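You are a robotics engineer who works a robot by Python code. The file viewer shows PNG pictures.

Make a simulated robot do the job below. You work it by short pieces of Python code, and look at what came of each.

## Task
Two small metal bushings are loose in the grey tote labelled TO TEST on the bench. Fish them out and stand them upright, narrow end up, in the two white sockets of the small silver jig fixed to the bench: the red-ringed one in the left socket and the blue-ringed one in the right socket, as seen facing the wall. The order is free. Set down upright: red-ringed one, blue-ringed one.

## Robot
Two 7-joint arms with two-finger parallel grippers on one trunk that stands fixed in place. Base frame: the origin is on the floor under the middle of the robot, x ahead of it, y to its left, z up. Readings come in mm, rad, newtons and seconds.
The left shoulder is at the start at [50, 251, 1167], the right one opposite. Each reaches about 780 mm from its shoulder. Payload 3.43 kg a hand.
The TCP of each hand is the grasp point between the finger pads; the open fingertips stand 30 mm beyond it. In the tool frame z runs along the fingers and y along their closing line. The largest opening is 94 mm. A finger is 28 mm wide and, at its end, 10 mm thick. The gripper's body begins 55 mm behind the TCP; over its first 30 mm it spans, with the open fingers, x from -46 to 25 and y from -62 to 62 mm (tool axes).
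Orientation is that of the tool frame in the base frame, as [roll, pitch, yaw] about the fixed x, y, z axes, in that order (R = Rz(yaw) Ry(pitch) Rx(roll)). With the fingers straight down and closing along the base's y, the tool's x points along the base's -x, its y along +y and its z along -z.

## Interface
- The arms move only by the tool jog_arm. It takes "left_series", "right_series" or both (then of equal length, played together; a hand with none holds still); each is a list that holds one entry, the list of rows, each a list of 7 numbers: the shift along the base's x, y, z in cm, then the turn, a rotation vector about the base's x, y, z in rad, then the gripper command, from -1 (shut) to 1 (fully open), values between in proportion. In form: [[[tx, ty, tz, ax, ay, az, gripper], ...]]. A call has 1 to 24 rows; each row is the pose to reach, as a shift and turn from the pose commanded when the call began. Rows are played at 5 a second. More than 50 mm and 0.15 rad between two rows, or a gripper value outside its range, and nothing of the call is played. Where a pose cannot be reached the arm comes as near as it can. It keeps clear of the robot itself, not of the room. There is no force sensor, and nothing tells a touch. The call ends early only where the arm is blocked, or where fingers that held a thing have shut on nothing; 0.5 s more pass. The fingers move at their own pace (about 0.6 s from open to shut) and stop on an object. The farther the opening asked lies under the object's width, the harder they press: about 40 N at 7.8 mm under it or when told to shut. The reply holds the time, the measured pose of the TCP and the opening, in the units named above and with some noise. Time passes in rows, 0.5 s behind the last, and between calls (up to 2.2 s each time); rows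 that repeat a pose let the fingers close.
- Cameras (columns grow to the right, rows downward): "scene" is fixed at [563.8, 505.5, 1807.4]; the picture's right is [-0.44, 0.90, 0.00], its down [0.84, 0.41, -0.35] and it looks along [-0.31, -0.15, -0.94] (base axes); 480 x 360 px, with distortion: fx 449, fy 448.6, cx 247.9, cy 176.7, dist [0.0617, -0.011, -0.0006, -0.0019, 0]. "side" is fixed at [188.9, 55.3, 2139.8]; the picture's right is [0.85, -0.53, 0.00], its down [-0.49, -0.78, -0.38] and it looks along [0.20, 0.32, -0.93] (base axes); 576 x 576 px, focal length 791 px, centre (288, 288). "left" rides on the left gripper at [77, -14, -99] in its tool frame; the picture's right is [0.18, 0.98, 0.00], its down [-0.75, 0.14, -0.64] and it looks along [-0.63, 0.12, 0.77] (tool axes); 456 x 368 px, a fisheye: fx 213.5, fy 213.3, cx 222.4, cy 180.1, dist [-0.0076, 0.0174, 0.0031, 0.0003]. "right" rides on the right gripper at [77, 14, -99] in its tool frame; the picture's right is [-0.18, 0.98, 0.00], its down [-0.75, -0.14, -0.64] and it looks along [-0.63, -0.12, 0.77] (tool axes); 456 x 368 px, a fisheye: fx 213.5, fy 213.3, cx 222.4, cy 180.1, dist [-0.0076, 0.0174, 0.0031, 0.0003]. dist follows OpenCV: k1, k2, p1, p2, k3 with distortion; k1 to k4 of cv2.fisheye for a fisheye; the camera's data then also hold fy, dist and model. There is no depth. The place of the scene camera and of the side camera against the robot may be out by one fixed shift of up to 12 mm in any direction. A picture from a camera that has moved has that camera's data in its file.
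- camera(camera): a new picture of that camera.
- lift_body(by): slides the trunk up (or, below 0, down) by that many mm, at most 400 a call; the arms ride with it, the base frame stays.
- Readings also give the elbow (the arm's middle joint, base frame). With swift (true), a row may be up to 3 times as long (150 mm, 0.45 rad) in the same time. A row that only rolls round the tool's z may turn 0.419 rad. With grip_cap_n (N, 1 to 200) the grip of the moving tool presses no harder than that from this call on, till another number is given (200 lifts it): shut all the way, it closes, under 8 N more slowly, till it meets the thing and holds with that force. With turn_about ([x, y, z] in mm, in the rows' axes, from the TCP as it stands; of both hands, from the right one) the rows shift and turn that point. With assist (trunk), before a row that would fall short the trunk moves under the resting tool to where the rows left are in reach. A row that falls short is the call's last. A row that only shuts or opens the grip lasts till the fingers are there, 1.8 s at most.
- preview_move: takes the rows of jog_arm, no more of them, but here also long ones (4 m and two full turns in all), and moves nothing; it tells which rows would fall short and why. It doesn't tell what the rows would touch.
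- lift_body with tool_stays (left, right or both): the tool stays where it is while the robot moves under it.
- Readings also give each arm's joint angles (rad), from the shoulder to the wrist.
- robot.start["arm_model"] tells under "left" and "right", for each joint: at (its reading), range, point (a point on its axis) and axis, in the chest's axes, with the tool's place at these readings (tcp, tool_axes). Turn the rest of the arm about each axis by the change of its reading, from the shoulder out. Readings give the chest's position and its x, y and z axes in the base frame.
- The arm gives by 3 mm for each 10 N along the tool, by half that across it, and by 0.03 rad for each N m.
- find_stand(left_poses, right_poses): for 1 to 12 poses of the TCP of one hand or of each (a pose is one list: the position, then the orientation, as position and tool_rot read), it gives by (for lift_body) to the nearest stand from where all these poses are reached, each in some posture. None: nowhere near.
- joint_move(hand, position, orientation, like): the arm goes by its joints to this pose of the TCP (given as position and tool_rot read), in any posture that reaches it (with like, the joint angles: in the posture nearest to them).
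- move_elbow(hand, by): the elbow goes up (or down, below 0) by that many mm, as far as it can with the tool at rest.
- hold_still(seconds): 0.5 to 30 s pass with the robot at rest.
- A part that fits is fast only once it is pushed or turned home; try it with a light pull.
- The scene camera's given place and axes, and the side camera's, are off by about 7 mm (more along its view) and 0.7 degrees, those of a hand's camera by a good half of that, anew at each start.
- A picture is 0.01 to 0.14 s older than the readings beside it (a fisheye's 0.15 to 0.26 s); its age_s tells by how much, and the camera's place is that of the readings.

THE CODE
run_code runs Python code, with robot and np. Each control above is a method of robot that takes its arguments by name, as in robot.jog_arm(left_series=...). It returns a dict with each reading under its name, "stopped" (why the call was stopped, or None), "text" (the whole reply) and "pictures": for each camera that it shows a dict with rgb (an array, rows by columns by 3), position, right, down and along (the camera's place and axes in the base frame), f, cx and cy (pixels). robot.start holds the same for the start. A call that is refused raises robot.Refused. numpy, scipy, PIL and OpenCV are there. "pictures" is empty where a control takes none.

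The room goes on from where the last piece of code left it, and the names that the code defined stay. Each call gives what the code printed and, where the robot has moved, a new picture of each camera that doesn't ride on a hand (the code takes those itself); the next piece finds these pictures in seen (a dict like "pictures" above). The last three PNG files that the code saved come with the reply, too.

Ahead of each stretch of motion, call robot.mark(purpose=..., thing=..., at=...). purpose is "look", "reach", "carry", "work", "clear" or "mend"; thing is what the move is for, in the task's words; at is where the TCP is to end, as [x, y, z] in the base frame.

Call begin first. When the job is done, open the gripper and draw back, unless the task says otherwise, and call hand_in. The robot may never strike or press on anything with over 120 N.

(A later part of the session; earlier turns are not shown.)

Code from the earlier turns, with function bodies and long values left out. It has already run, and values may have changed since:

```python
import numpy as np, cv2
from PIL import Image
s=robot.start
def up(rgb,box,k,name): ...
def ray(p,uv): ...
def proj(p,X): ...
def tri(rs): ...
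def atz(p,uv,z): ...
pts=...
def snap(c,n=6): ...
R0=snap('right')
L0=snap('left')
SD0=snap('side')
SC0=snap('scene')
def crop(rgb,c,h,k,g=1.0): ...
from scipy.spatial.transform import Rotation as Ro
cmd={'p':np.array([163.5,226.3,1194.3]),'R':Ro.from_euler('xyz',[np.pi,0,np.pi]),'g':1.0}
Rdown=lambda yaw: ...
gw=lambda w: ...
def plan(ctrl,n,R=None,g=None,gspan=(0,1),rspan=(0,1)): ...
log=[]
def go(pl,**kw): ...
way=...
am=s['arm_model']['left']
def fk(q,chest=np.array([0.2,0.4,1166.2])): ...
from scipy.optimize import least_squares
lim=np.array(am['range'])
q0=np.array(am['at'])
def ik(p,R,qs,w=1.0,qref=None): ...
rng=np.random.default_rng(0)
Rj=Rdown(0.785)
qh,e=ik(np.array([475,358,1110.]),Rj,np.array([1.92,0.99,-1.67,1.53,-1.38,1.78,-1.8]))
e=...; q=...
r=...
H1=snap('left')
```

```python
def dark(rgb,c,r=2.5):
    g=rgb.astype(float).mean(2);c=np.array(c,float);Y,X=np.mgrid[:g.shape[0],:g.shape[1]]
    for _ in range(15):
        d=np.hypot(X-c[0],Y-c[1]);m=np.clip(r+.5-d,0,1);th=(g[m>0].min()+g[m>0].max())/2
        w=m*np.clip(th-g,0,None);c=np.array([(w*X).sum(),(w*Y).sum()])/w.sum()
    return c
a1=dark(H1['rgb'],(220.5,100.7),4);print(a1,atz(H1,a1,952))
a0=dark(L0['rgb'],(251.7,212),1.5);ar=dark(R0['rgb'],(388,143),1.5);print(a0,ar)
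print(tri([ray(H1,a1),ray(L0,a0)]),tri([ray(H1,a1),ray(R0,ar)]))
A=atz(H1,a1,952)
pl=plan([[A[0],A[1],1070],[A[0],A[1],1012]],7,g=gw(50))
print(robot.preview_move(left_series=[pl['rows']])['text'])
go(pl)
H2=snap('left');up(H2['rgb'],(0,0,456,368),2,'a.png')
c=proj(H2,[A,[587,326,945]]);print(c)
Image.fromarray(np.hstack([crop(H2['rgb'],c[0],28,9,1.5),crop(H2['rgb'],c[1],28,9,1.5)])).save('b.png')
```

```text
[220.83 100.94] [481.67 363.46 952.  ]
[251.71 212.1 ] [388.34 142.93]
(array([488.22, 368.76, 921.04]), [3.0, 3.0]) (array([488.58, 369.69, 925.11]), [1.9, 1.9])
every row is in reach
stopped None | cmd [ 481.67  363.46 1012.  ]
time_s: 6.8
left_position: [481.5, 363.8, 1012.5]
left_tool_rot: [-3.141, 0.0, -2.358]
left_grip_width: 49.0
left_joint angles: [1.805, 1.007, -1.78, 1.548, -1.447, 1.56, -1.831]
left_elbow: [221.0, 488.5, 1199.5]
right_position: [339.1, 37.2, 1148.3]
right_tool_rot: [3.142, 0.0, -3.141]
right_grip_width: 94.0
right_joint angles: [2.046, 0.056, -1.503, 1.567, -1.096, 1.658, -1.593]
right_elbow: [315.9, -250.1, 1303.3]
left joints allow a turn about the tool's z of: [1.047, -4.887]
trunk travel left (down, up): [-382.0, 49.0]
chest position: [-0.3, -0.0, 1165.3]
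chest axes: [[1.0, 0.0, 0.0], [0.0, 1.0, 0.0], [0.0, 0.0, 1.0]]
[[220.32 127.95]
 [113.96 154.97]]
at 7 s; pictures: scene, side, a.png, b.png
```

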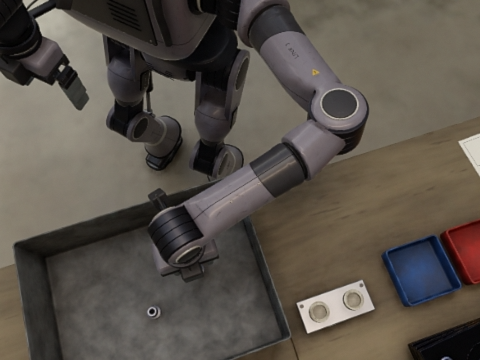

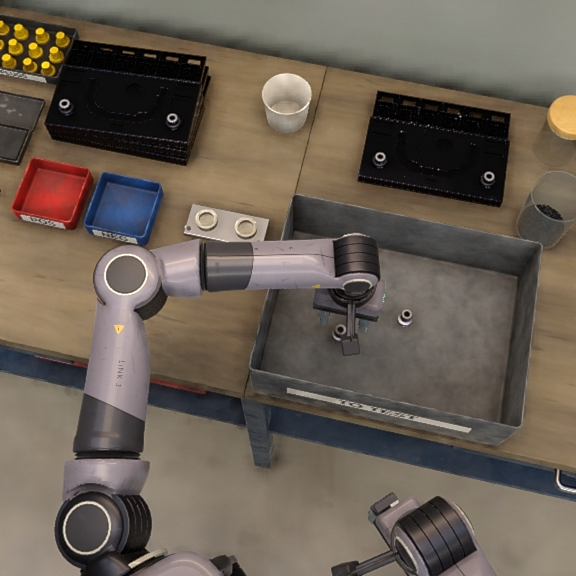

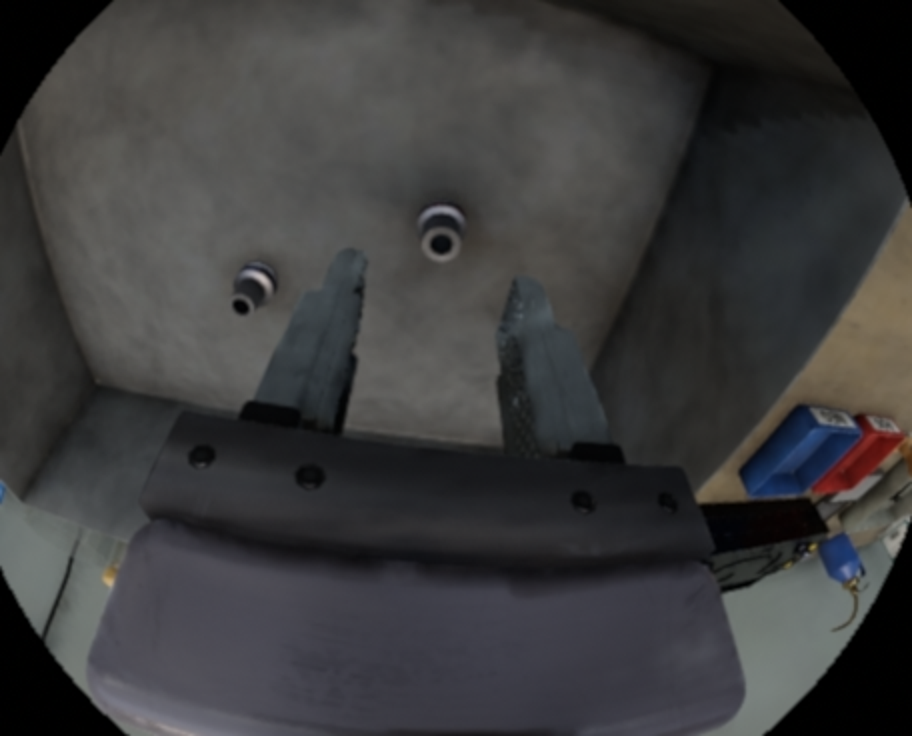

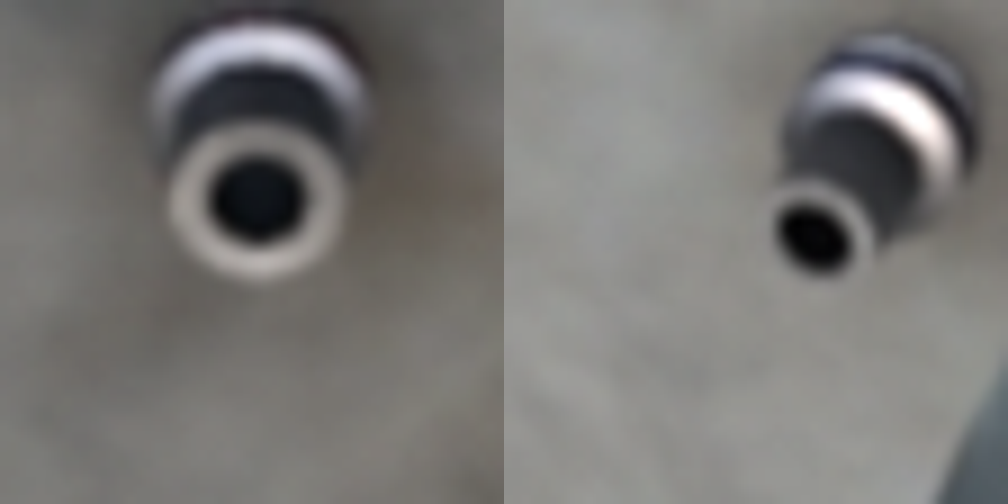

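```python
H2=snap('left',16)
def sat(im,k=4):
    f=im.astype(float);f=f*(np.median(f.mean(2))/np.median(f.reshape(-1,3),0));g=f.mean(2,keepdims=True);return np.clip(g+(f-g)*k,0,255).astype(np.uint8)
t=[crop(H2['rgb'],(221,114),24,10,2),crop(H2['rgb'],(127,143),24,10,2)]
Image.fromarray(np.vstack([np.hstack(t),np.hstack([sat(x) for x in t])])).save('a.png')
a2=dark(H2['rgb'],(220,121.5),7);b2=dark(H2['rgb'],(120.5,153),4.5);print(a2,b2)
print('A',tri([ray(H1,a1),ray(H2,a2)]),tri([ray(H1,a1),ray(H2,a2),ray(L0,a0)]),tri([ray(H1,a1),ray(H2,a2),ray(L0,a0),ray(R0,ar)]))
br=dark(R0['rgb'],(364.5,183),1.8)
print('B',tri([ray(H2,b2),ray(R0,br)]))
asc=dark(SC0['rgb'],pts['A top'][0],3);asd=dark(SD0['rgb'],pts['A top'][1],3.5);bsc=dark(SC0['rgb'],pts['B top'][0],3);bsd=dark(SD0['rgb'],pts['B top'][1],3.5)
print(asc,asd,bsc,bsd)
print('B',tri([ray(H2,b2),ray(SC0,bsc)]),tri([ray(H2,b2),ray(SD0,bsd)]))
print('A',tri([ray(H2,a2),ray(SC0,asc)]))
up(np.clip(H2['rgb']*1.6,0,255).astype(np.uint8),(130,90,310,240),6,'b.png')
up(np.clip(H1['rgb']*1.6,0,255).astype(np.uint8),(280,20,456,240),5,'c.png')
```

```text
[220.18 121.7 ] [119.99 152.96]
A (array([491.95, 377.22, 901.21]), [0.1, 0.1]) (array([487.28, 368.83, 922.  ]), [2.7, 1.1, 3.5]) (array([487.35, 368.19, 924.23]), [2.7, 1.6, 3.8, 2.8])
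B (array([596.93, 332.01, 925.06]), [0.3, 0.3])
[196.25 267.32] [340.09 329.  ] [151.45 311.06] [406.47 313.63]
B (array([588.22, 325.46, 938.21]), [5.1, 5.1]) (array([590.55, 331.75, 932.41]), [0.9, 0.9])
A (array([482.65, 359.42, 945.67]), [2.9, 2.9])
at 7 s; pictures: a.png, b.png, c.png
```

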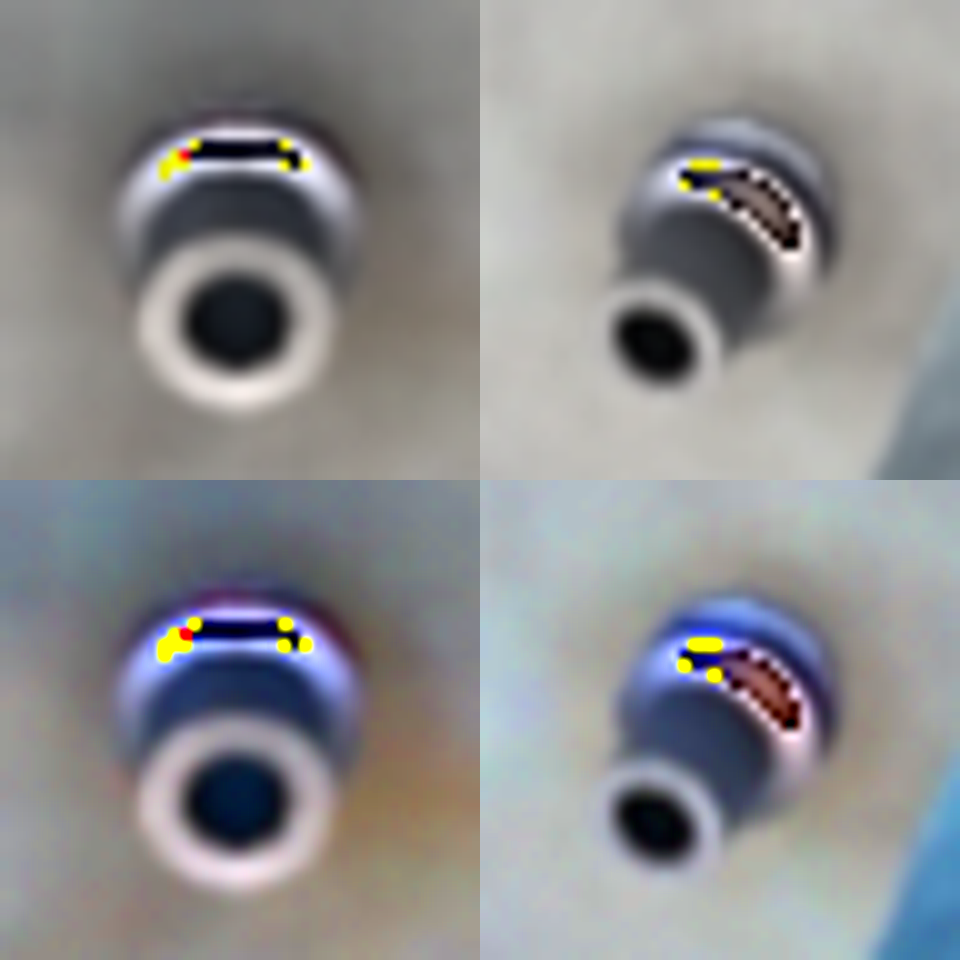

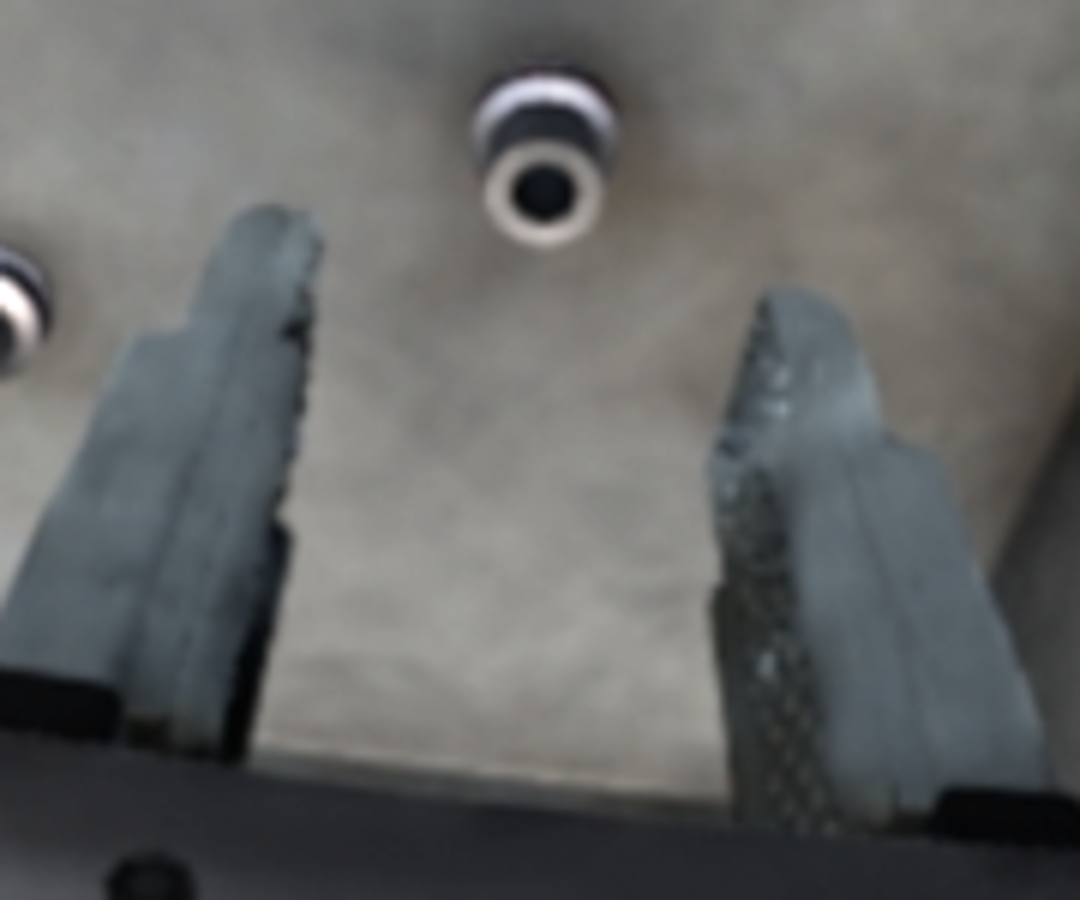

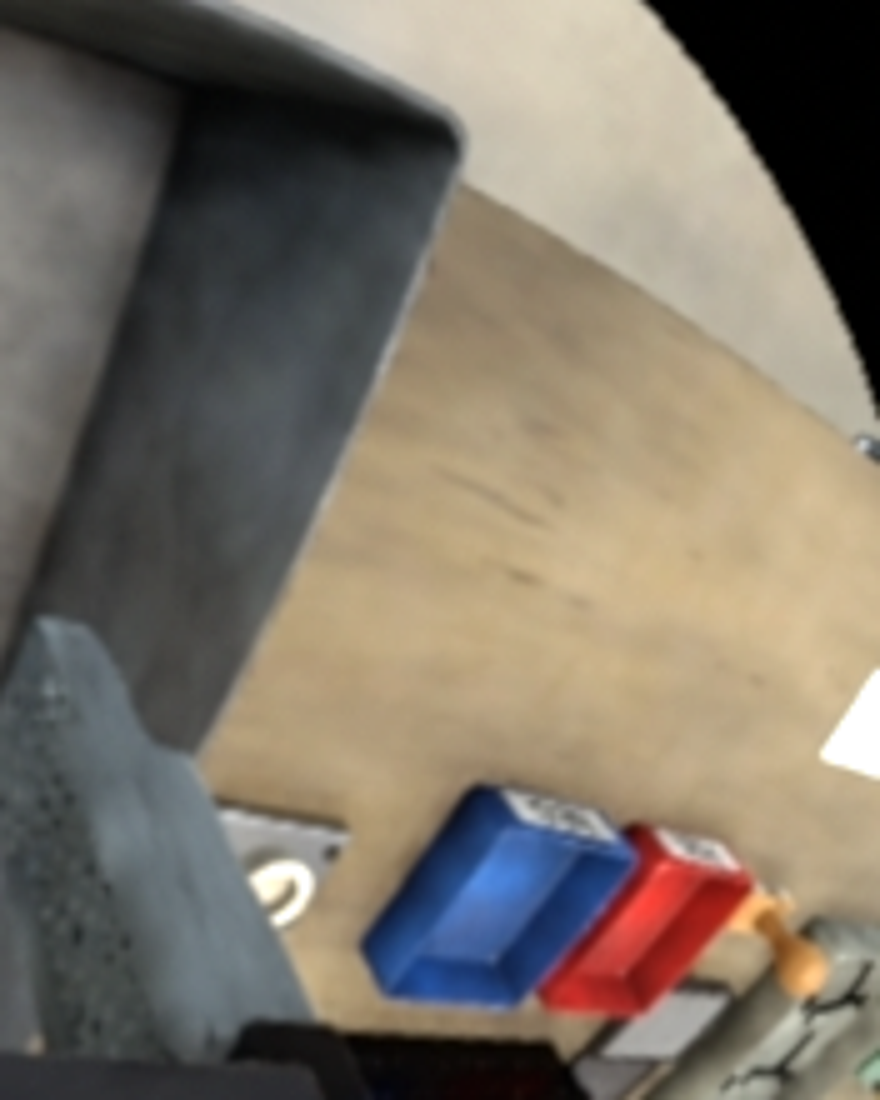

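```python
from PIL import ImageDraw
def crop(rgb,c,h,k,g=1.0):
    x,y=int(round(c[0])),int(round(c[1]))
    im=Image.fromarray(np.clip(rgb.astype(float)*g,0,255).astype(np.uint8)).crop((x-h,y-h,x+h,y+h)); return np.array(im.resize((2*h*k,2*h*k),Image.BICUBIC))
def sheet(items,name,h=12,k=10,cols=5):
    T=[]
    for lab,p,c in items:
        t=crop(p['rgb'],c,h,k).astype(float);lo,hi=np.percentile(t,0.5),np.percentile(t,99.7);t=np.clip((t-lo)/(hi-lo+1)*255,0,255).astype(np.uint8)
        im=Image.fromarray(t);d=ImageDraw.Draw(im);x=(c[0]-round(c[0])+h+.5)*k;y=(c[1]-round(c[1])+h+.5)*k
        d.line([x-6,y,x+6,y],fill=(0,255,0));d.line([x,y-6,x,y+6],fill=(0,255,0));d.text((2,2),f"{lab} {c[0]:.1f},{c[1]:.1f}",fill=(255,255,0));d.rectangle([0,0,2*h*k-1,2*h*k-1],outline=(255,0,0));T.append(np.array(im))
    while len(T)%cols:T.append(np.zeros_like(T[0]))
    Image.fromarray(np.vstack([np.hstack(T[i:i+cols]) for i in range(0,len(T),cols)])).save(name)
V=dict(SC=SC0,SD=SD0,R0=R0,L0=L0,H1=H1,H2=H2)
obs={'rimNL':dict(SC=(234.5,176.5),SD=(250,368),R0=(444,80),H1=(371.5,46)),
'rimNR':dict(SC=(14,243),SD=(522,427)),
'rimFL':dict(SC=(290,336),SD=(294,195)),
'flFL':dict(SD=(294,229),H1=(264.5,191),R0=(433,146)),
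'flFR':dict(SD=(519,276),H1=(76,164),H2=(48,191)),
'flNL':dict(SC=(235,198),H1=(316,38),H2=(355,33)),
'flNR':dict(SC=(45,257),H1=(55,12)),
'scrL':dict(SC=(360.9,284.6),SD=(188.3,227.7),H1=(345.7,190.1),L0=(359,187.5)),
'scrR':dict(SC=(301.2,305.7),SD=(258,242)),
'SL':dict(SC=(353.3,299.4),SD=(205.8,218.5),H1=(335.5,198),L0=(354,199.5)),
'SR':dict(SC=(319.2,311.4),SD=(245.3,226.6))}
it=[(n+' '+v,V[v],c) for n,o in obs.items() for v,c in o.items()]
sheet(it[:15],'a.png');sheet(it[15:],'b.png')
R2=snap('right');SC2=snap('scene');SD2=snap('side')
up(R2['rgb'],(256,30,456,280),4,'c.png')
```

```text
at 7 s; pictures: a.png, b.png, c.png
```

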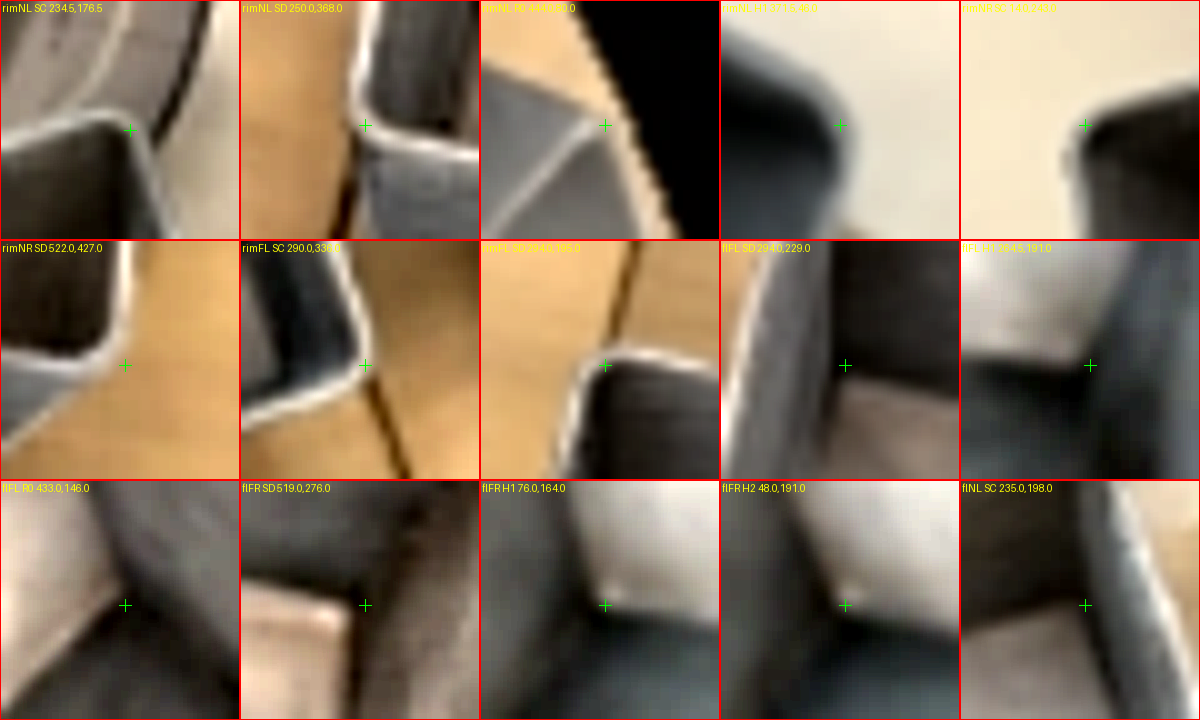

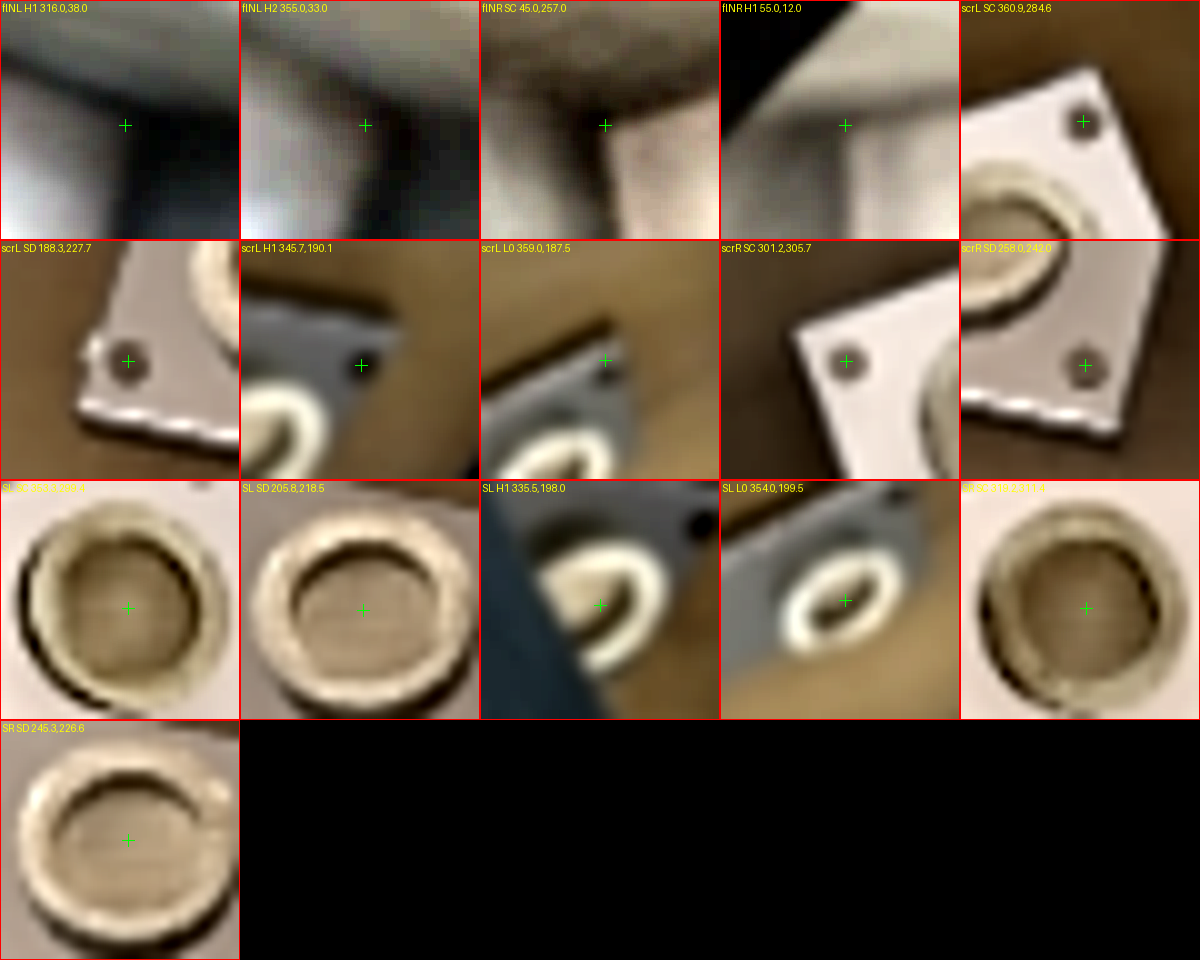

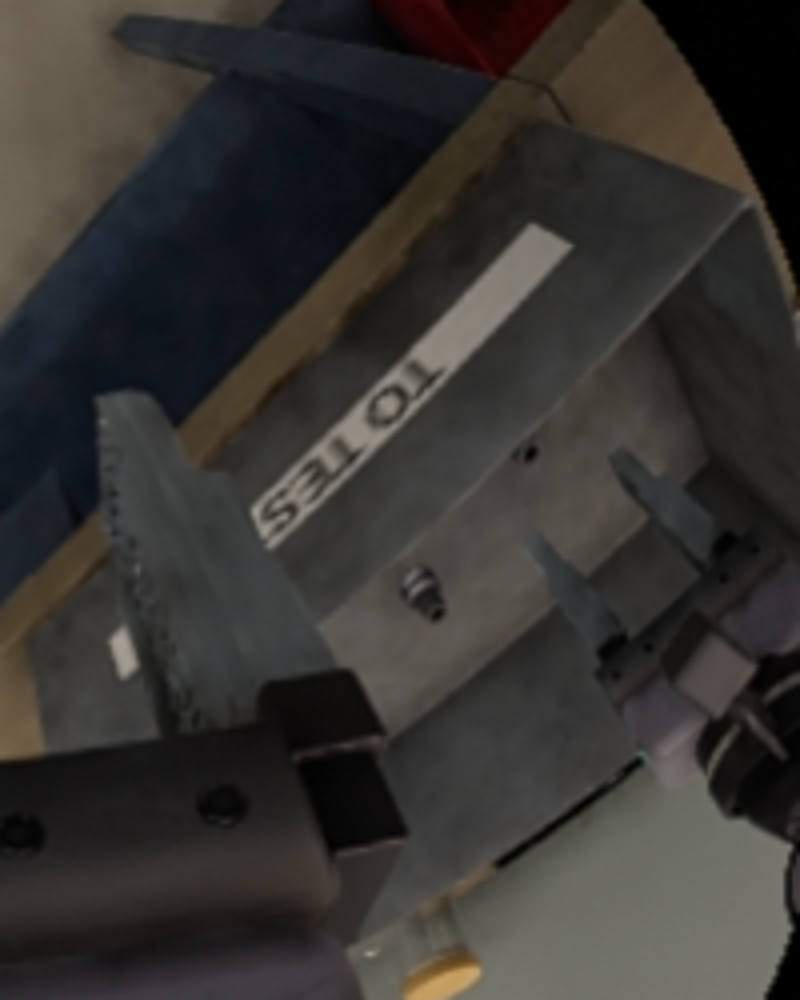

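```python
V.update(R2=R2,SD2=SD2,SC2=SC2)
it=[('H1 -',H1,(150.3,122.2)),('H1 +',H1,(287,143.7)),('H2 -',H2,(182.5,124.8)),('H2 +',H2,(257.8,137.5)),('R0 -',R0,(152,151)),('R0 +',R0,(280,128.7)),
('R2 +',R2,(411,143.5)),('R2 -',R2,(389,163.5))]
scrL=[dark(H2['rgb'],c,8) for c in[(100.5,228),(154.6,238),(291,251),(333.6,251)]]
scrR=[dark(R0['rgb'],c,7) for c in[(108,247.6),(143.6,247.6),(260,238.6),(311.6,231)]]
it+=[('sL',H2,c) for c in scrL]+[('sR',R0,c) for c in scrR]
it+=[('R2 s',R2,c) for c in [(409.5,198.3),(417.8,191.5),(436.5,173.7),(444,167)]]
sheet(it,'a.png')
up(SD2['rgb'],(300,260,420,370),8,'b.png')
```

```text
at 7 s; pictures: a.png, b.png
```

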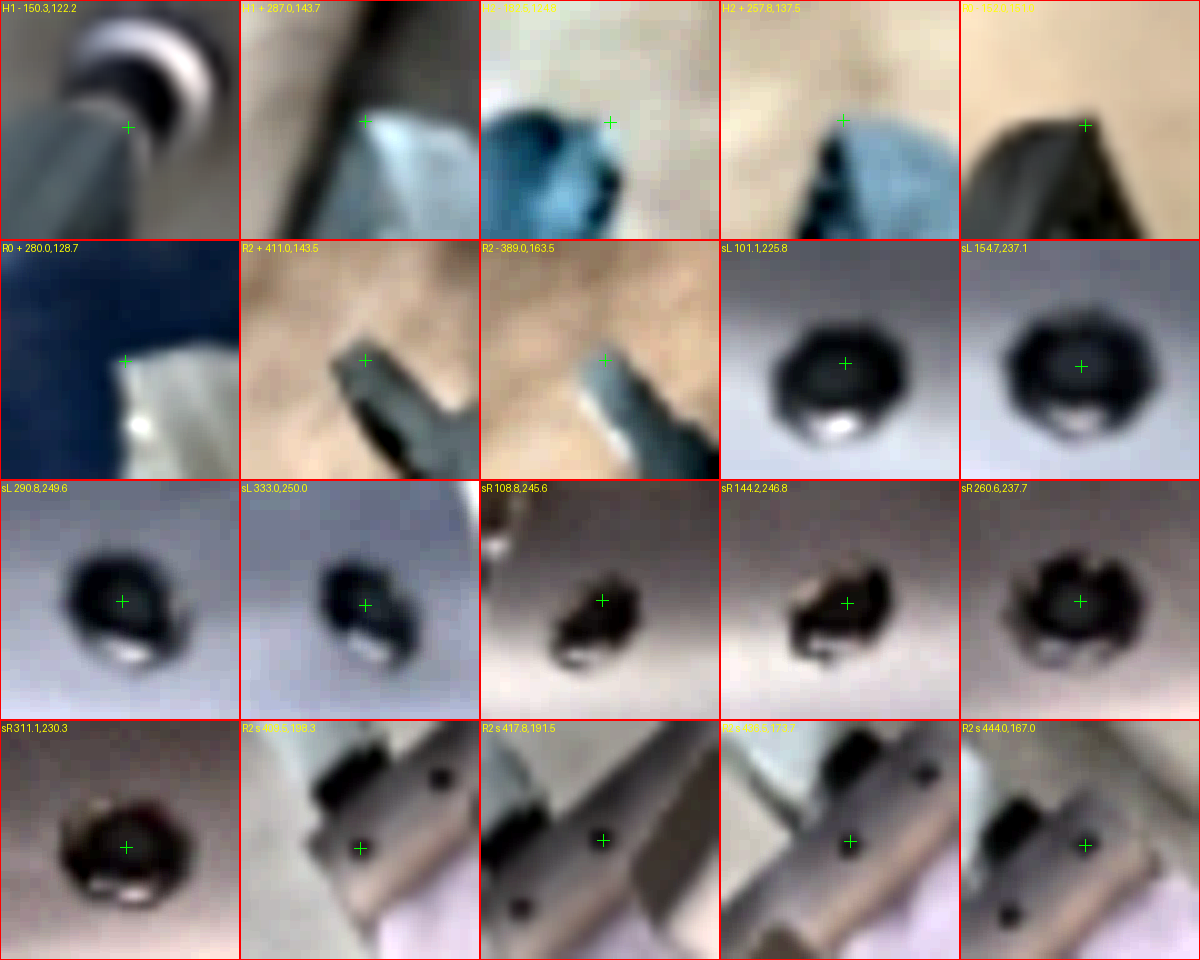

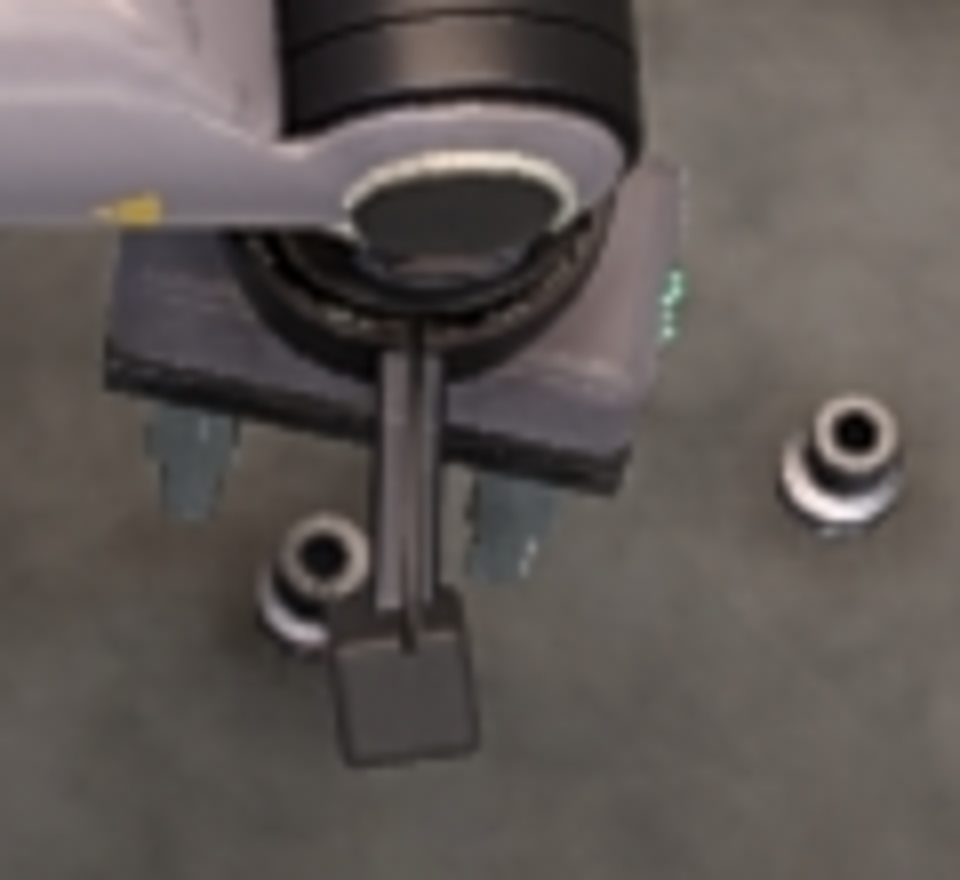

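```python
def camR(p):
    U,_,Vt=np.linalg.svd(np.array([p['right'],p['down'],p['along']],float).T);return U@Vt
mount={}
for h in('left','right'):
    ts=[];Rs=[]
    for i in range(12):
        r=robot.camera(camera=h);p=r['pictures'][h]
        if h+'_position' not in r: r=s;p=s['pictures'][h]
        Rt=Ro.from_euler('xyz',r[h+'_tool_rot']).as_matrix()
        ts.append(Rt.T@(p['position']-np.array(r[h+'_position'])));Rs.append(Rt.T@camR(p))
    mount[h]=(np.mean(ts,0),Ro.from_matrix(Rs).mean().as_matrix());print(h,mount[h][0],np.std(ts,0))
def toolpose(p,h='left'):
    Rt=camR(p)@mount[h][1].T;return p['position']-Rt@mount[h][0],Rt
print(toolpose(H2)[0],toolpose(H1)[0])
obs={'A':dict(SC=asc,SD=asd,R0=ar,L0=a0,H1=a1,H2=a2),'B':dict(SC=bsc,SD=bsd,R0=br,H2=b2),
'rimNL':dict(SC=(233.7,175.3),SD=(250,367.7),R0=(443,79.5),H1=(371,44.5)),
'rimNR':dict(SC=(13.8,243),SD=(522,427)),'rimFL':dict(SC=(289.8,336.3),SD=(293.5,194.3)),
'flFL':dict(SD=(293.3,229.7),H1=(264.5,191.3),R0=(432.7,144.5)),
'flFR':dict(SD=(517.5,275.7),H1=(75,164.5),H2=(47.3,191.7)),
'flNL':dict(SC=(234.3,197),H1=(316.5,37.5),H2=(356.5,33)),'flNR':dict(SC=(45,257.3),H1=(55,12)),
'scrL':dict(SC=(360.9,284.7),SD=(188.2,227.8),H1=(345.7,190.2),L0=(359,188.5)),'scrR':dict(SC=(301.2,305.8),SD=(258,242.2)),
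'SL':dict(SC=(353.5,299.3),SD=(205.8,218.4),H1=(334.9,198),L0=(353.6,199.5)),'SR':dict(SC=(319.3,311.3),SD=(245.3,226.6))}
sig={n:(0.35 if n in('A','B','scrL','scrR','SL','SR') else 0.9) for n in obs}
camof=lambda v: 0 if v[:2]=='SC' else 1 if v[:2]=='SD' else 2 if v[0]=='R' else 3
# hand-fixed features: (view, view that gives the hand pose, function of geometry, pixel, sigma)
hf=[]
tipf=lambda sg,w: (lambda G: [G[0],sg*(w/2+G[1]),G[2]])
tipc=lambda sg,w: (lambda G: [G[0],sg*(w/2+5),G[2]])
hf+=[('H1','H1',tipf(-1,94),(150.8,121.7),.6),('H1','H1',tipf(1,94),(287,143.2),.6),('H2','H2',tipf(-1,49),(183,125.3),.8),('H2','H2',tipf(1,49),(257,137.3),.6),
('R0','R0',tipf(-1,94),(153,150.2),.6),('R0','R0',tipf(1,94),(279.2,128.7),.6),
('R2','H2',tipc(1,49),(409.5,142.4),.8),('R2','H2',tipc(-1,49),(387.7,162.8),.8),
('SD2','H2',tipc(1,49),(300+190/8-.5,260+520/8-.5),.6),('SD2','H2',tipc(-1,49),(300+497/8-.5,260+581/8-.5),.6)]
sf=[lambda G:[G[3],-G[5],G[4]],lambda G:[G[3],-G[6],G[4]],lambda G:[G[3],G[6],G[4]],lambda G:[G[3],G[5],G[4]]]
for f,a,b,c in zip(sf,[(100.5,227.6),(154.8,237.9),(291.3,250.7),(333.5,250.9)],[(108.2,247.7),(143.6,247.7),(260,238.7),(311.3,231)],[(409.5,198.4),(417.6,191.4),(436.4,173.9),(444,166.8)]):
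    hf+=[('H2','H2',f,a,.8),('R0','R0',f,b,.8),('R2','H2',f,c,.4)]
G0=np.array([7,0,30,15,-62,45,22.]);Gs=np.array([5,1,0.7,20,20,20,20.])
def cam_corr(v,E,D=None):
    p=dict(V[v]);R=camR(p);e=E[camof(v)].copy()
    if D is not None and v in D: e=e+D[v]
    p['position']=p['position']+R@e[:3];R=R@Ro.from_rotvec(e[3:]).as_matrix();p['right'],p['down'],p['along']=R.T;return p
def BA(verbose=True):
    names=list(obs);hv=[v for v in V if camof(v)==3]
    X0=np.array([tri([ray(V[v],c) for v,c in obs[n].items()])[0] for n in names])
    TP={v:toolpose(V[v],'right' if v[0]=='R' else 'left') for v in V if camof(v)>=2}
    Es=np.array([[7,7,9,.01,.01,.01]]*2+[[2.5,2.5,3.5,.006,.006,.006]]*2);Ds=np.array([.25]*3+[.001]*3)
    def un(x): return x[:24].reshape(4,6)*Es,x[24:31]*Gs+G0,dict(zip(hv,x[31:31+6*len(hv)].reshape(-1,6)*Ds)),dict(zip(names,x[31+6*len(hv):].reshape(-1,3)+X0))
    def f(x,lab=None):
        E,G,D,X=un(x);C={v:cam_corr(v,E,D) for v in V};r=[x[:31+6*len(hv)]]
        for n in names:
            for v,c in obs[n].items():
                d=proj(C[v],X[n])[0]-c;r.append(d/sig.get(n,.7))
                if lab is not None: lab.append((n,v,d))
        for v,hv_,fn,c,sg in hf:
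            t,R=TP[hv_];d=proj(C[v],t+R@np.array(fn(G)))[0]-c;r.append(d/sg)
            if lab is not None: lab.append(('hf',v,d))
        r.append([(X['A'][2]-X['B'][2])/1.,(X['SL'][2]-X['SR'][2])/.2,(X['scrL'][2]-X['scrR'][2])/.2]+[(X['flFL'][2]-X[k][2])/1.5 for k in('flFR','flNL','flNR')]+[(X['rimNL'][2]-X[k][2])/1.5 for k in('rimNR','rimFL')])
        return np.concatenate(r)
    r=least_squares(f,np.zeros(31+6*len(hv)+3*len(names)),loss='soft_l1',f_scale=2.5,diff_step=None,jac='2-point')
    E,G,D,X=un(r.x);sd_=np.sqrt(np.diag(np.linalg.inv(r.jac.T@r.jac)))
    lab=[];f(r.x,lab)
    if verbose:
        print('cost',r.cost,'n',len(r.fun)-len(r.x));print(np.c_[E[:,:3],np.degrees(E[:,3:])]);print('G',G)
        for n,sg in zip(names,sd_[31+6*len(hv):].reshape(-1,3)):print(n,X[n],sg)
        print([(n,v,d.round(1)) for n,v,d in lab if np.abs(d).max()>1])
    return E,G,D,X
E,G,D,X=BA()
```

```text
left [ 76.49 -14.49 -99.79] [0. 0. 0.]
right [ 77.69  15.61 -99.31] [0. 0. 0.]
[ 480.32  364.88 1011.57] [ 474.25  357.39 1109.91]
cost 44.92274319253201 n 95
[[ 2.91  1.98 -1.59 -0.07  0.58 -0.84]
 [-3.07  3.25 -5.49  0.12 -0.09 -0.07]
 [ 3.62 -1.23 -8.09  0.2  -0.15 -0.27]
 [ 2.2  -0.22  1.59 -0.06  0.53  0.22]]
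G [ 12.5    0.76  30.09  21.63 -63.48  39.83  21.84]
A [481.41 370.41 929.28] [0.95 1.04 1.62]
B [588.32 334.9  929.16] [1.24 1.17 1.62]
rimNL [ 312.28  364.85 1027.46] [1.09 1.15 1.81]
rimNR [ 593.91   85.41 1027.14] [2.04 1.77 2.21]
rimFL [ 519.36  575.43 1027.56] [1.46 1.85 2.23]
flFL [519.46 575.15 902.76] [1.58 2.44 2.53]
flFR [797.31 297.18 902.67] [2.91 1.9  2.61]
flNL [315.07 365.75 902.9 ] [1.7  1.26 2.7 ]
flNR [593.43  91.32 902.36] [2.1  2.33 2.8 ]
scrL [364.28 669.98 912.6 ] [1.13 1.77 2.13]
scrR [452.7  582.15 912.6 ] [1.05 1.52 2.13]
SL [397.25 665.17 922.39] [1.14 1.75 2.1 ]
SR [447.49 615.49 922.38] [1.08 1.62 2.1 ]
[('A', 'H1', array([-0.2, -1. ])), ('rimNR', 'SC', array([-1.2,  0.2])), ('rimNR', 'SD', array([-1. , -0.1])), ('SL', 'H1', array([-1.1, -0. ]))]
at 7 s; pictures: none, as the robot has not moved
```

```python
for i in range(4):
    r=robot.camera(camera='left');p=r['pictures']['left'];print(p['position'],np.round(p['along']*1000,1),toolpose(p)[0],np.round(Ro.from_matrix(toolpose(p)[1]).as_euler('xyz')*1000))
print(r['text'], H2['position'])
def circ(c,r,n=60): a=np.linspace(0,2*np.pi,n);return np.c_[c[0]+r*np.cos(a),c[1]+r*np.sin(a),np.full(n,c[2])]
def over(p,curves,c,h,k,g=1.6):
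    im=Image.fromarray(crop(p['rgb'],c,h,k,g));d=ImageDraw.Draw(im)
    for cv,col in curves:
        for u in (proj(p,cv)-np.round(c)+h+.5)*k: d.ellipse([u[0]-.8,u[1]-.8,u[0]+.8,u[1]+.8],fill=col)
    return np.array(im)
def bush(T): return [(circ(T,8.7),(0,255,0)),(circ(T-[0,0,17],12.3),(255,255,0)),(circ(T-[0,0,28],12.3),(255,0,255))]
C=lambda v:cam_corr(v,E,D)
Image.fromarray(np.vstack([np.hstack([over(C('H2'),bush(X['A']),(221,114),24,10),over(C('H2'),bush(X['B']),(127,143),24,10)]),np.hstack([over(C('R0'),bush(X['B']),(361,178),12,20),over(C('SD'),bush(X['B']),(406,317),12,20,1.1)])])).save('a.png')
```

```text
[ 436.2  300.8 1111.4] [ 364.6  528.  -767. ] [ 480.32  364.88 1011.57] [-3140.    -0. -2359.]
[ 436.2  300.8 1111.4] [ 364.6  528.  -767. ] [ 480.32  364.88 1011.57] [-3140.    -0. -2359.]
[ 436.2  300.8 1111.4] [ 364.6  528.  -767. ] [ 480.32  364.88 1011.57] [-3140.    -0. -2359.]
[ 436.2  300.8 1111.4] [ 364.6  528.  -767. ] [ 480.32  364.88 1011.57] [-3140.    -0. -2359.]
taken [ 436.2  300.8 1111.4]
at 7 s; pictures: a.png
```

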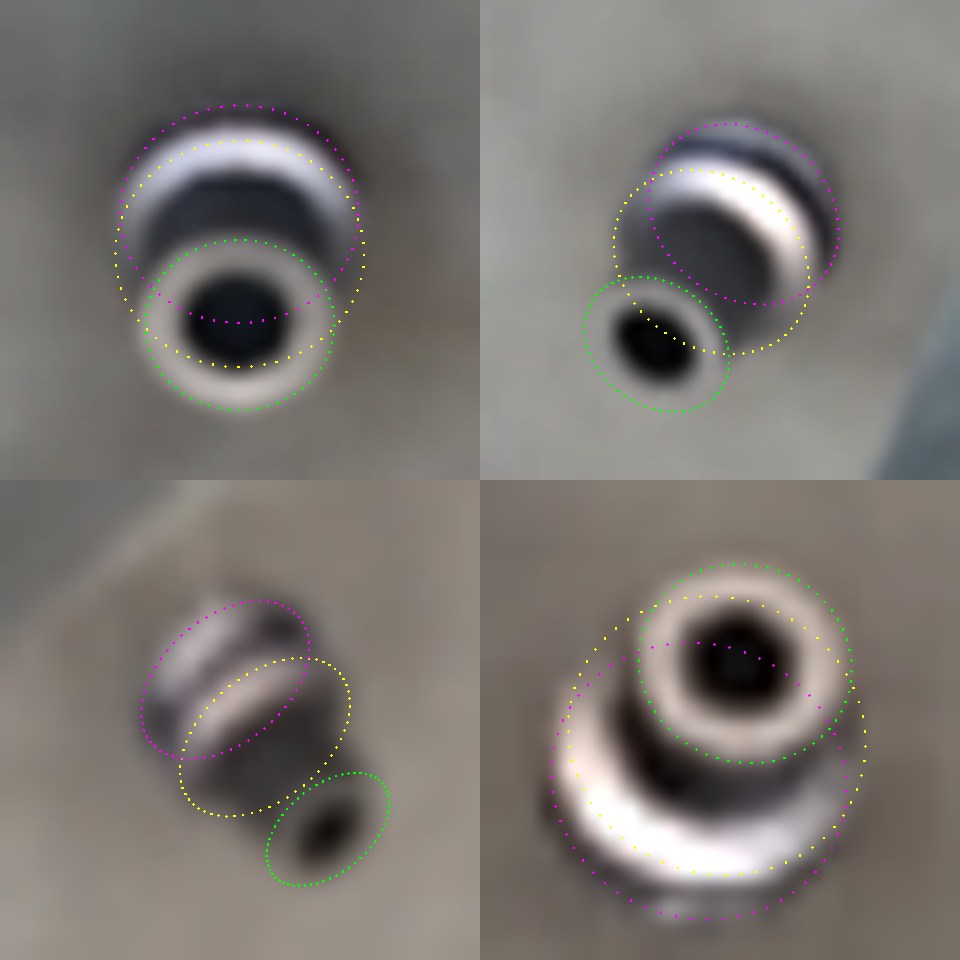

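```python
mount['left']=(np.array([76.7,-13.9,-99.4]),mount['left'][1])
def fuse(p,poses,rot):
    t,R=toolpose(p);t=np.mean([t]+[np.array(x,float) for x in poses],0);R=Ro.from_matrix([R,Ro.from_euler('xyz',rot).as_matrix()]).mean().as_matrix()
    q=dict(p);q['position']=t+R@mount['left'][0];q['right'],q['down'],q['along']=(R@mount['left'][1]).T;return q
V['L0']=fuse(L0,[s['left_position'],[163.8,226.3,1194.3]],s['left_tool_rot'])
V['H1']=fuse(H1,[[473.7,357.7,1109.4]],[-3.139,0.002,-2.358])
V['H2']=fuse(H2,[log[-1]['left_position'],cmd['p']],log[-1]['left_tool_rot'])
E,G,D,X=BA()
def hand(name):
    V[name]=fuse(snap('left',10),[log[-1]['left_position'],cmd['p']],log[-1]['left_tool_rot']);return V[name]
tgt=np.r_[X['A'][:2],X['A'][2]+15.5]
robot.mark(purpose="reach",thing="red-ringed bushing",at=[float(x) for x in tgt])
go(plan([[tgt[0],tgt[1],995],[tgt[0],tgt[1],975],tgt],7,g=gw(40)))
hand('H3');V['R3']=snap('right');V['SD3']=snap('side')
Image.fromarray(over(C('H3'),bush(X['A']),(222,150),60,8)).save('a.png')
Image.fromarray(np.hstack([crop(V['R3']['rgb'],(390,150),35,7,2),crop(V['SD3']['rgb'],(341,330),35,7,1.3)])).save('b.png')
```

```text
cost 52.70660747385916 n 95
[[ 2.09  2.16 -1.96 -0.1   0.57 -0.82]
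 [-2.64  2.73 -5.53  0.11 -0.04 -0.1 ]
 [ 3.7  -1.01 -7.82  0.13 -0.19 -0.12]
 [ 1.7   0.29  1.5  -0.13  0.43  0.18]]
G [ 12.     0.79  30.13  21.67 -63.75  39.61  21.71]
A [482.61 369.92 930.13] [0.97 1.04 1.63]
B [589.57 334.32 930.07] [1.25 1.17 1.63]
rimNL [ 313.6   364.52 1028.18] [1.09 1.16 1.8 ]
rimNR [ 595.07   85.05 1027.89] [2.05 1.77 2.21]
rimFL [ 520.52  574.8  1028.28] [1.47 1.86 2.23]
flFL [520.72 574.58 903.5 ] [1.62 2.46 2.54]
flFR [798.62 296.8  903.49] [2.93 1.89 2.62]
flNL [316.53 365.35 903.59] [1.7  1.27 2.71]
flNR [594.39  91.22 902.96] [2.11 2.36 2.82]
scrL [365.57 669.31 913.1 ] [1.15 1.8  2.15]
scrR [453.98 581.55 913.1 ] [1.07 1.54 2.15]
SL [398.53 664.53 922.86] [1.16 1.78 2.11]
SR [448.77 614.88 922.84] [1.11 1.64 2.12]
[('A', 'H1', array([-0.7, -1.1])), ('rimNR', 'SC', array([-1.2,  0.2])), ('rimNR', 'SD', array([-1.1, -0.1])), ('flNL', 'H1', array([ 0.6, -1.2])), ('SL', 'H1', array([-1.2, -0. ]))]
stopped None | cmd [482.61 369.92 945.63]
time_s: 8.5
left_position: [482.0, 369.7, 945.6]
left_tool_rot: [-3.14, -0.002, -2.358]
left_grip_width: 40.8
left_joint angles: [1.695, 1.005, -1.847, 1.534, -1.496, 1.403, -1.845]
left_elbow: [226.1, 492.0, 1183.2]
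right_position: [339.1, 37.2, 1148.3]
right_tool_rot: [3.142, 0.0, -3.141]
right_grip_width: 94.0
right_joint angles: [2.044, 0.056, -1.504, 1.569, -1.098, 1.655, -1.593]
right_elbow: [317.6, -248.9, 1303.2]
left joints allow a turn about the tool's z of: [1.047, -4.887]
trunk travel left (down, up): [-382.0, 49.0]
chest position: [1.3, -0.5, 1166.6]
chest axes: [[1.0, 0.0, 0.0], [0.0, 1.0, -0.0001], [0.0, 0.0001, 1.0]]
at 9 s; pictures: scene, side, a.png, b.png
```

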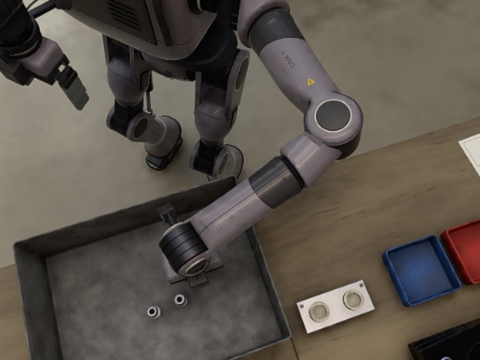

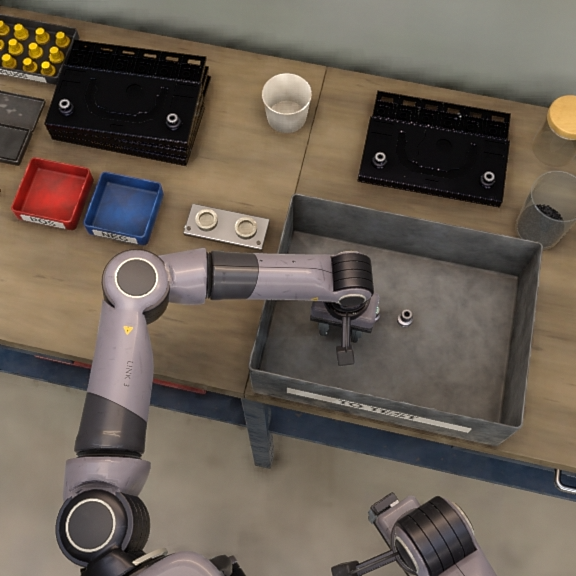

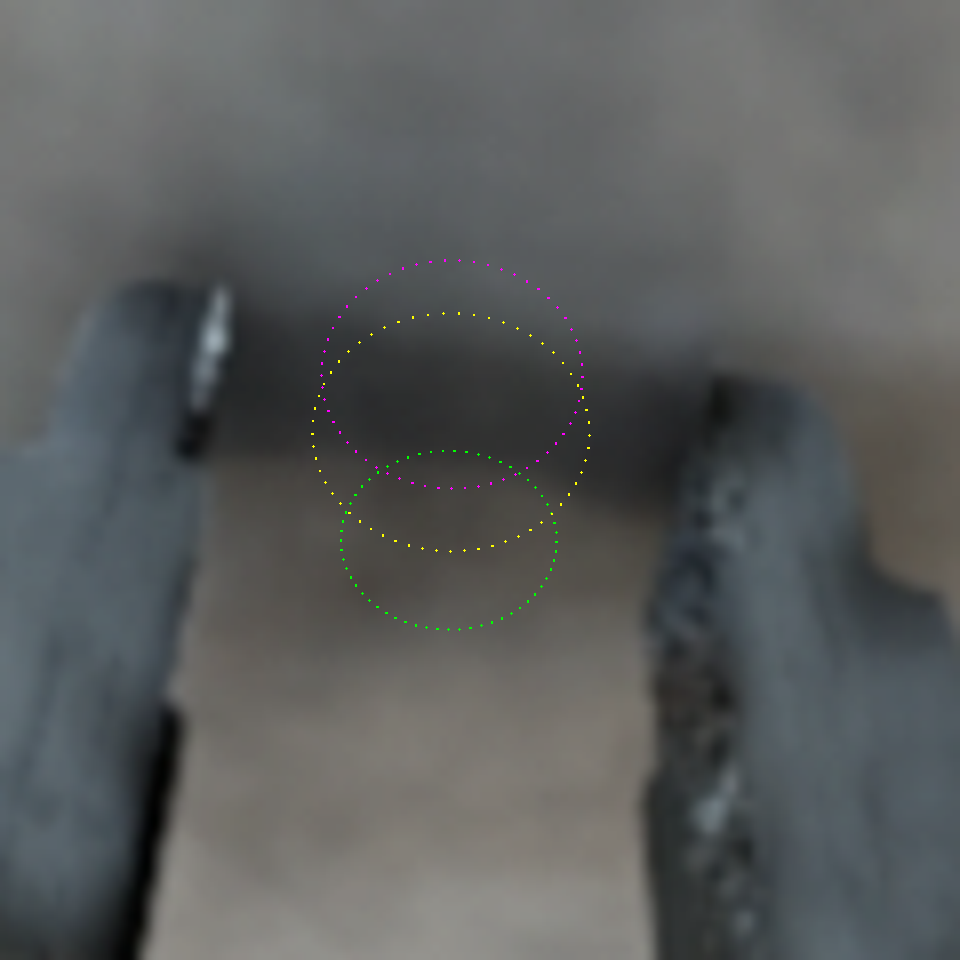

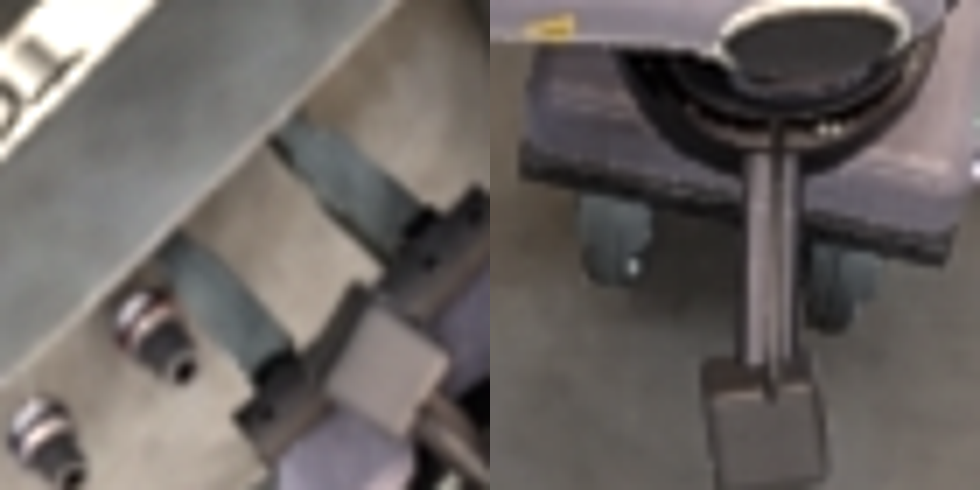

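```python
hand('H3');V['R3']=snap('right');V['SD3']=snap('side');V['SC3']=snap('scene')
up(np.clip(V['H3']['rgb']*1.5,0,255).astype(np.uint8),(0,0,456,368),2,'a.png')
a3sc=dark(V['SC3']['rgb'],(179,299.5),3);a3r=dark(V['R3']['rgb'],(380.3,167.5),1.8);print(a3sc,a3r,dark(V['SC3']['rgb'],bsc,3),bsc)
A2,e=tri([ray(C('SC3'),a3sc),ray(C('R3'),a3r)]);print(A2,e,atz(C('SC3'),a3sc,X['A'][2]))
c=proj(C('H3'),[A2-[0,0,12],X['B']-[0,0,12]]);print(c,proj(C('H3'),[A2,X['B']]))
Image.fromarray(np.hstack([over(C('H3'),bush(A2),c[0],28,9),over(C('H3'),bush(X['B']),c[1],28,9)])).save('b.png')
```

```text
[179.04 298.96] [380.9  167.53] [151.45 311.06] [151.45 311.06]
[548.5  369.3  930.66] [0.2, 0.2] [548.33 369.35 930.13]
[[151.95 187.78]
 [ 95.77 182.16]] [[148.46 198.02]
 [ 90.22 191.38]]
at 9 s; pictures: a.png, b.png
```

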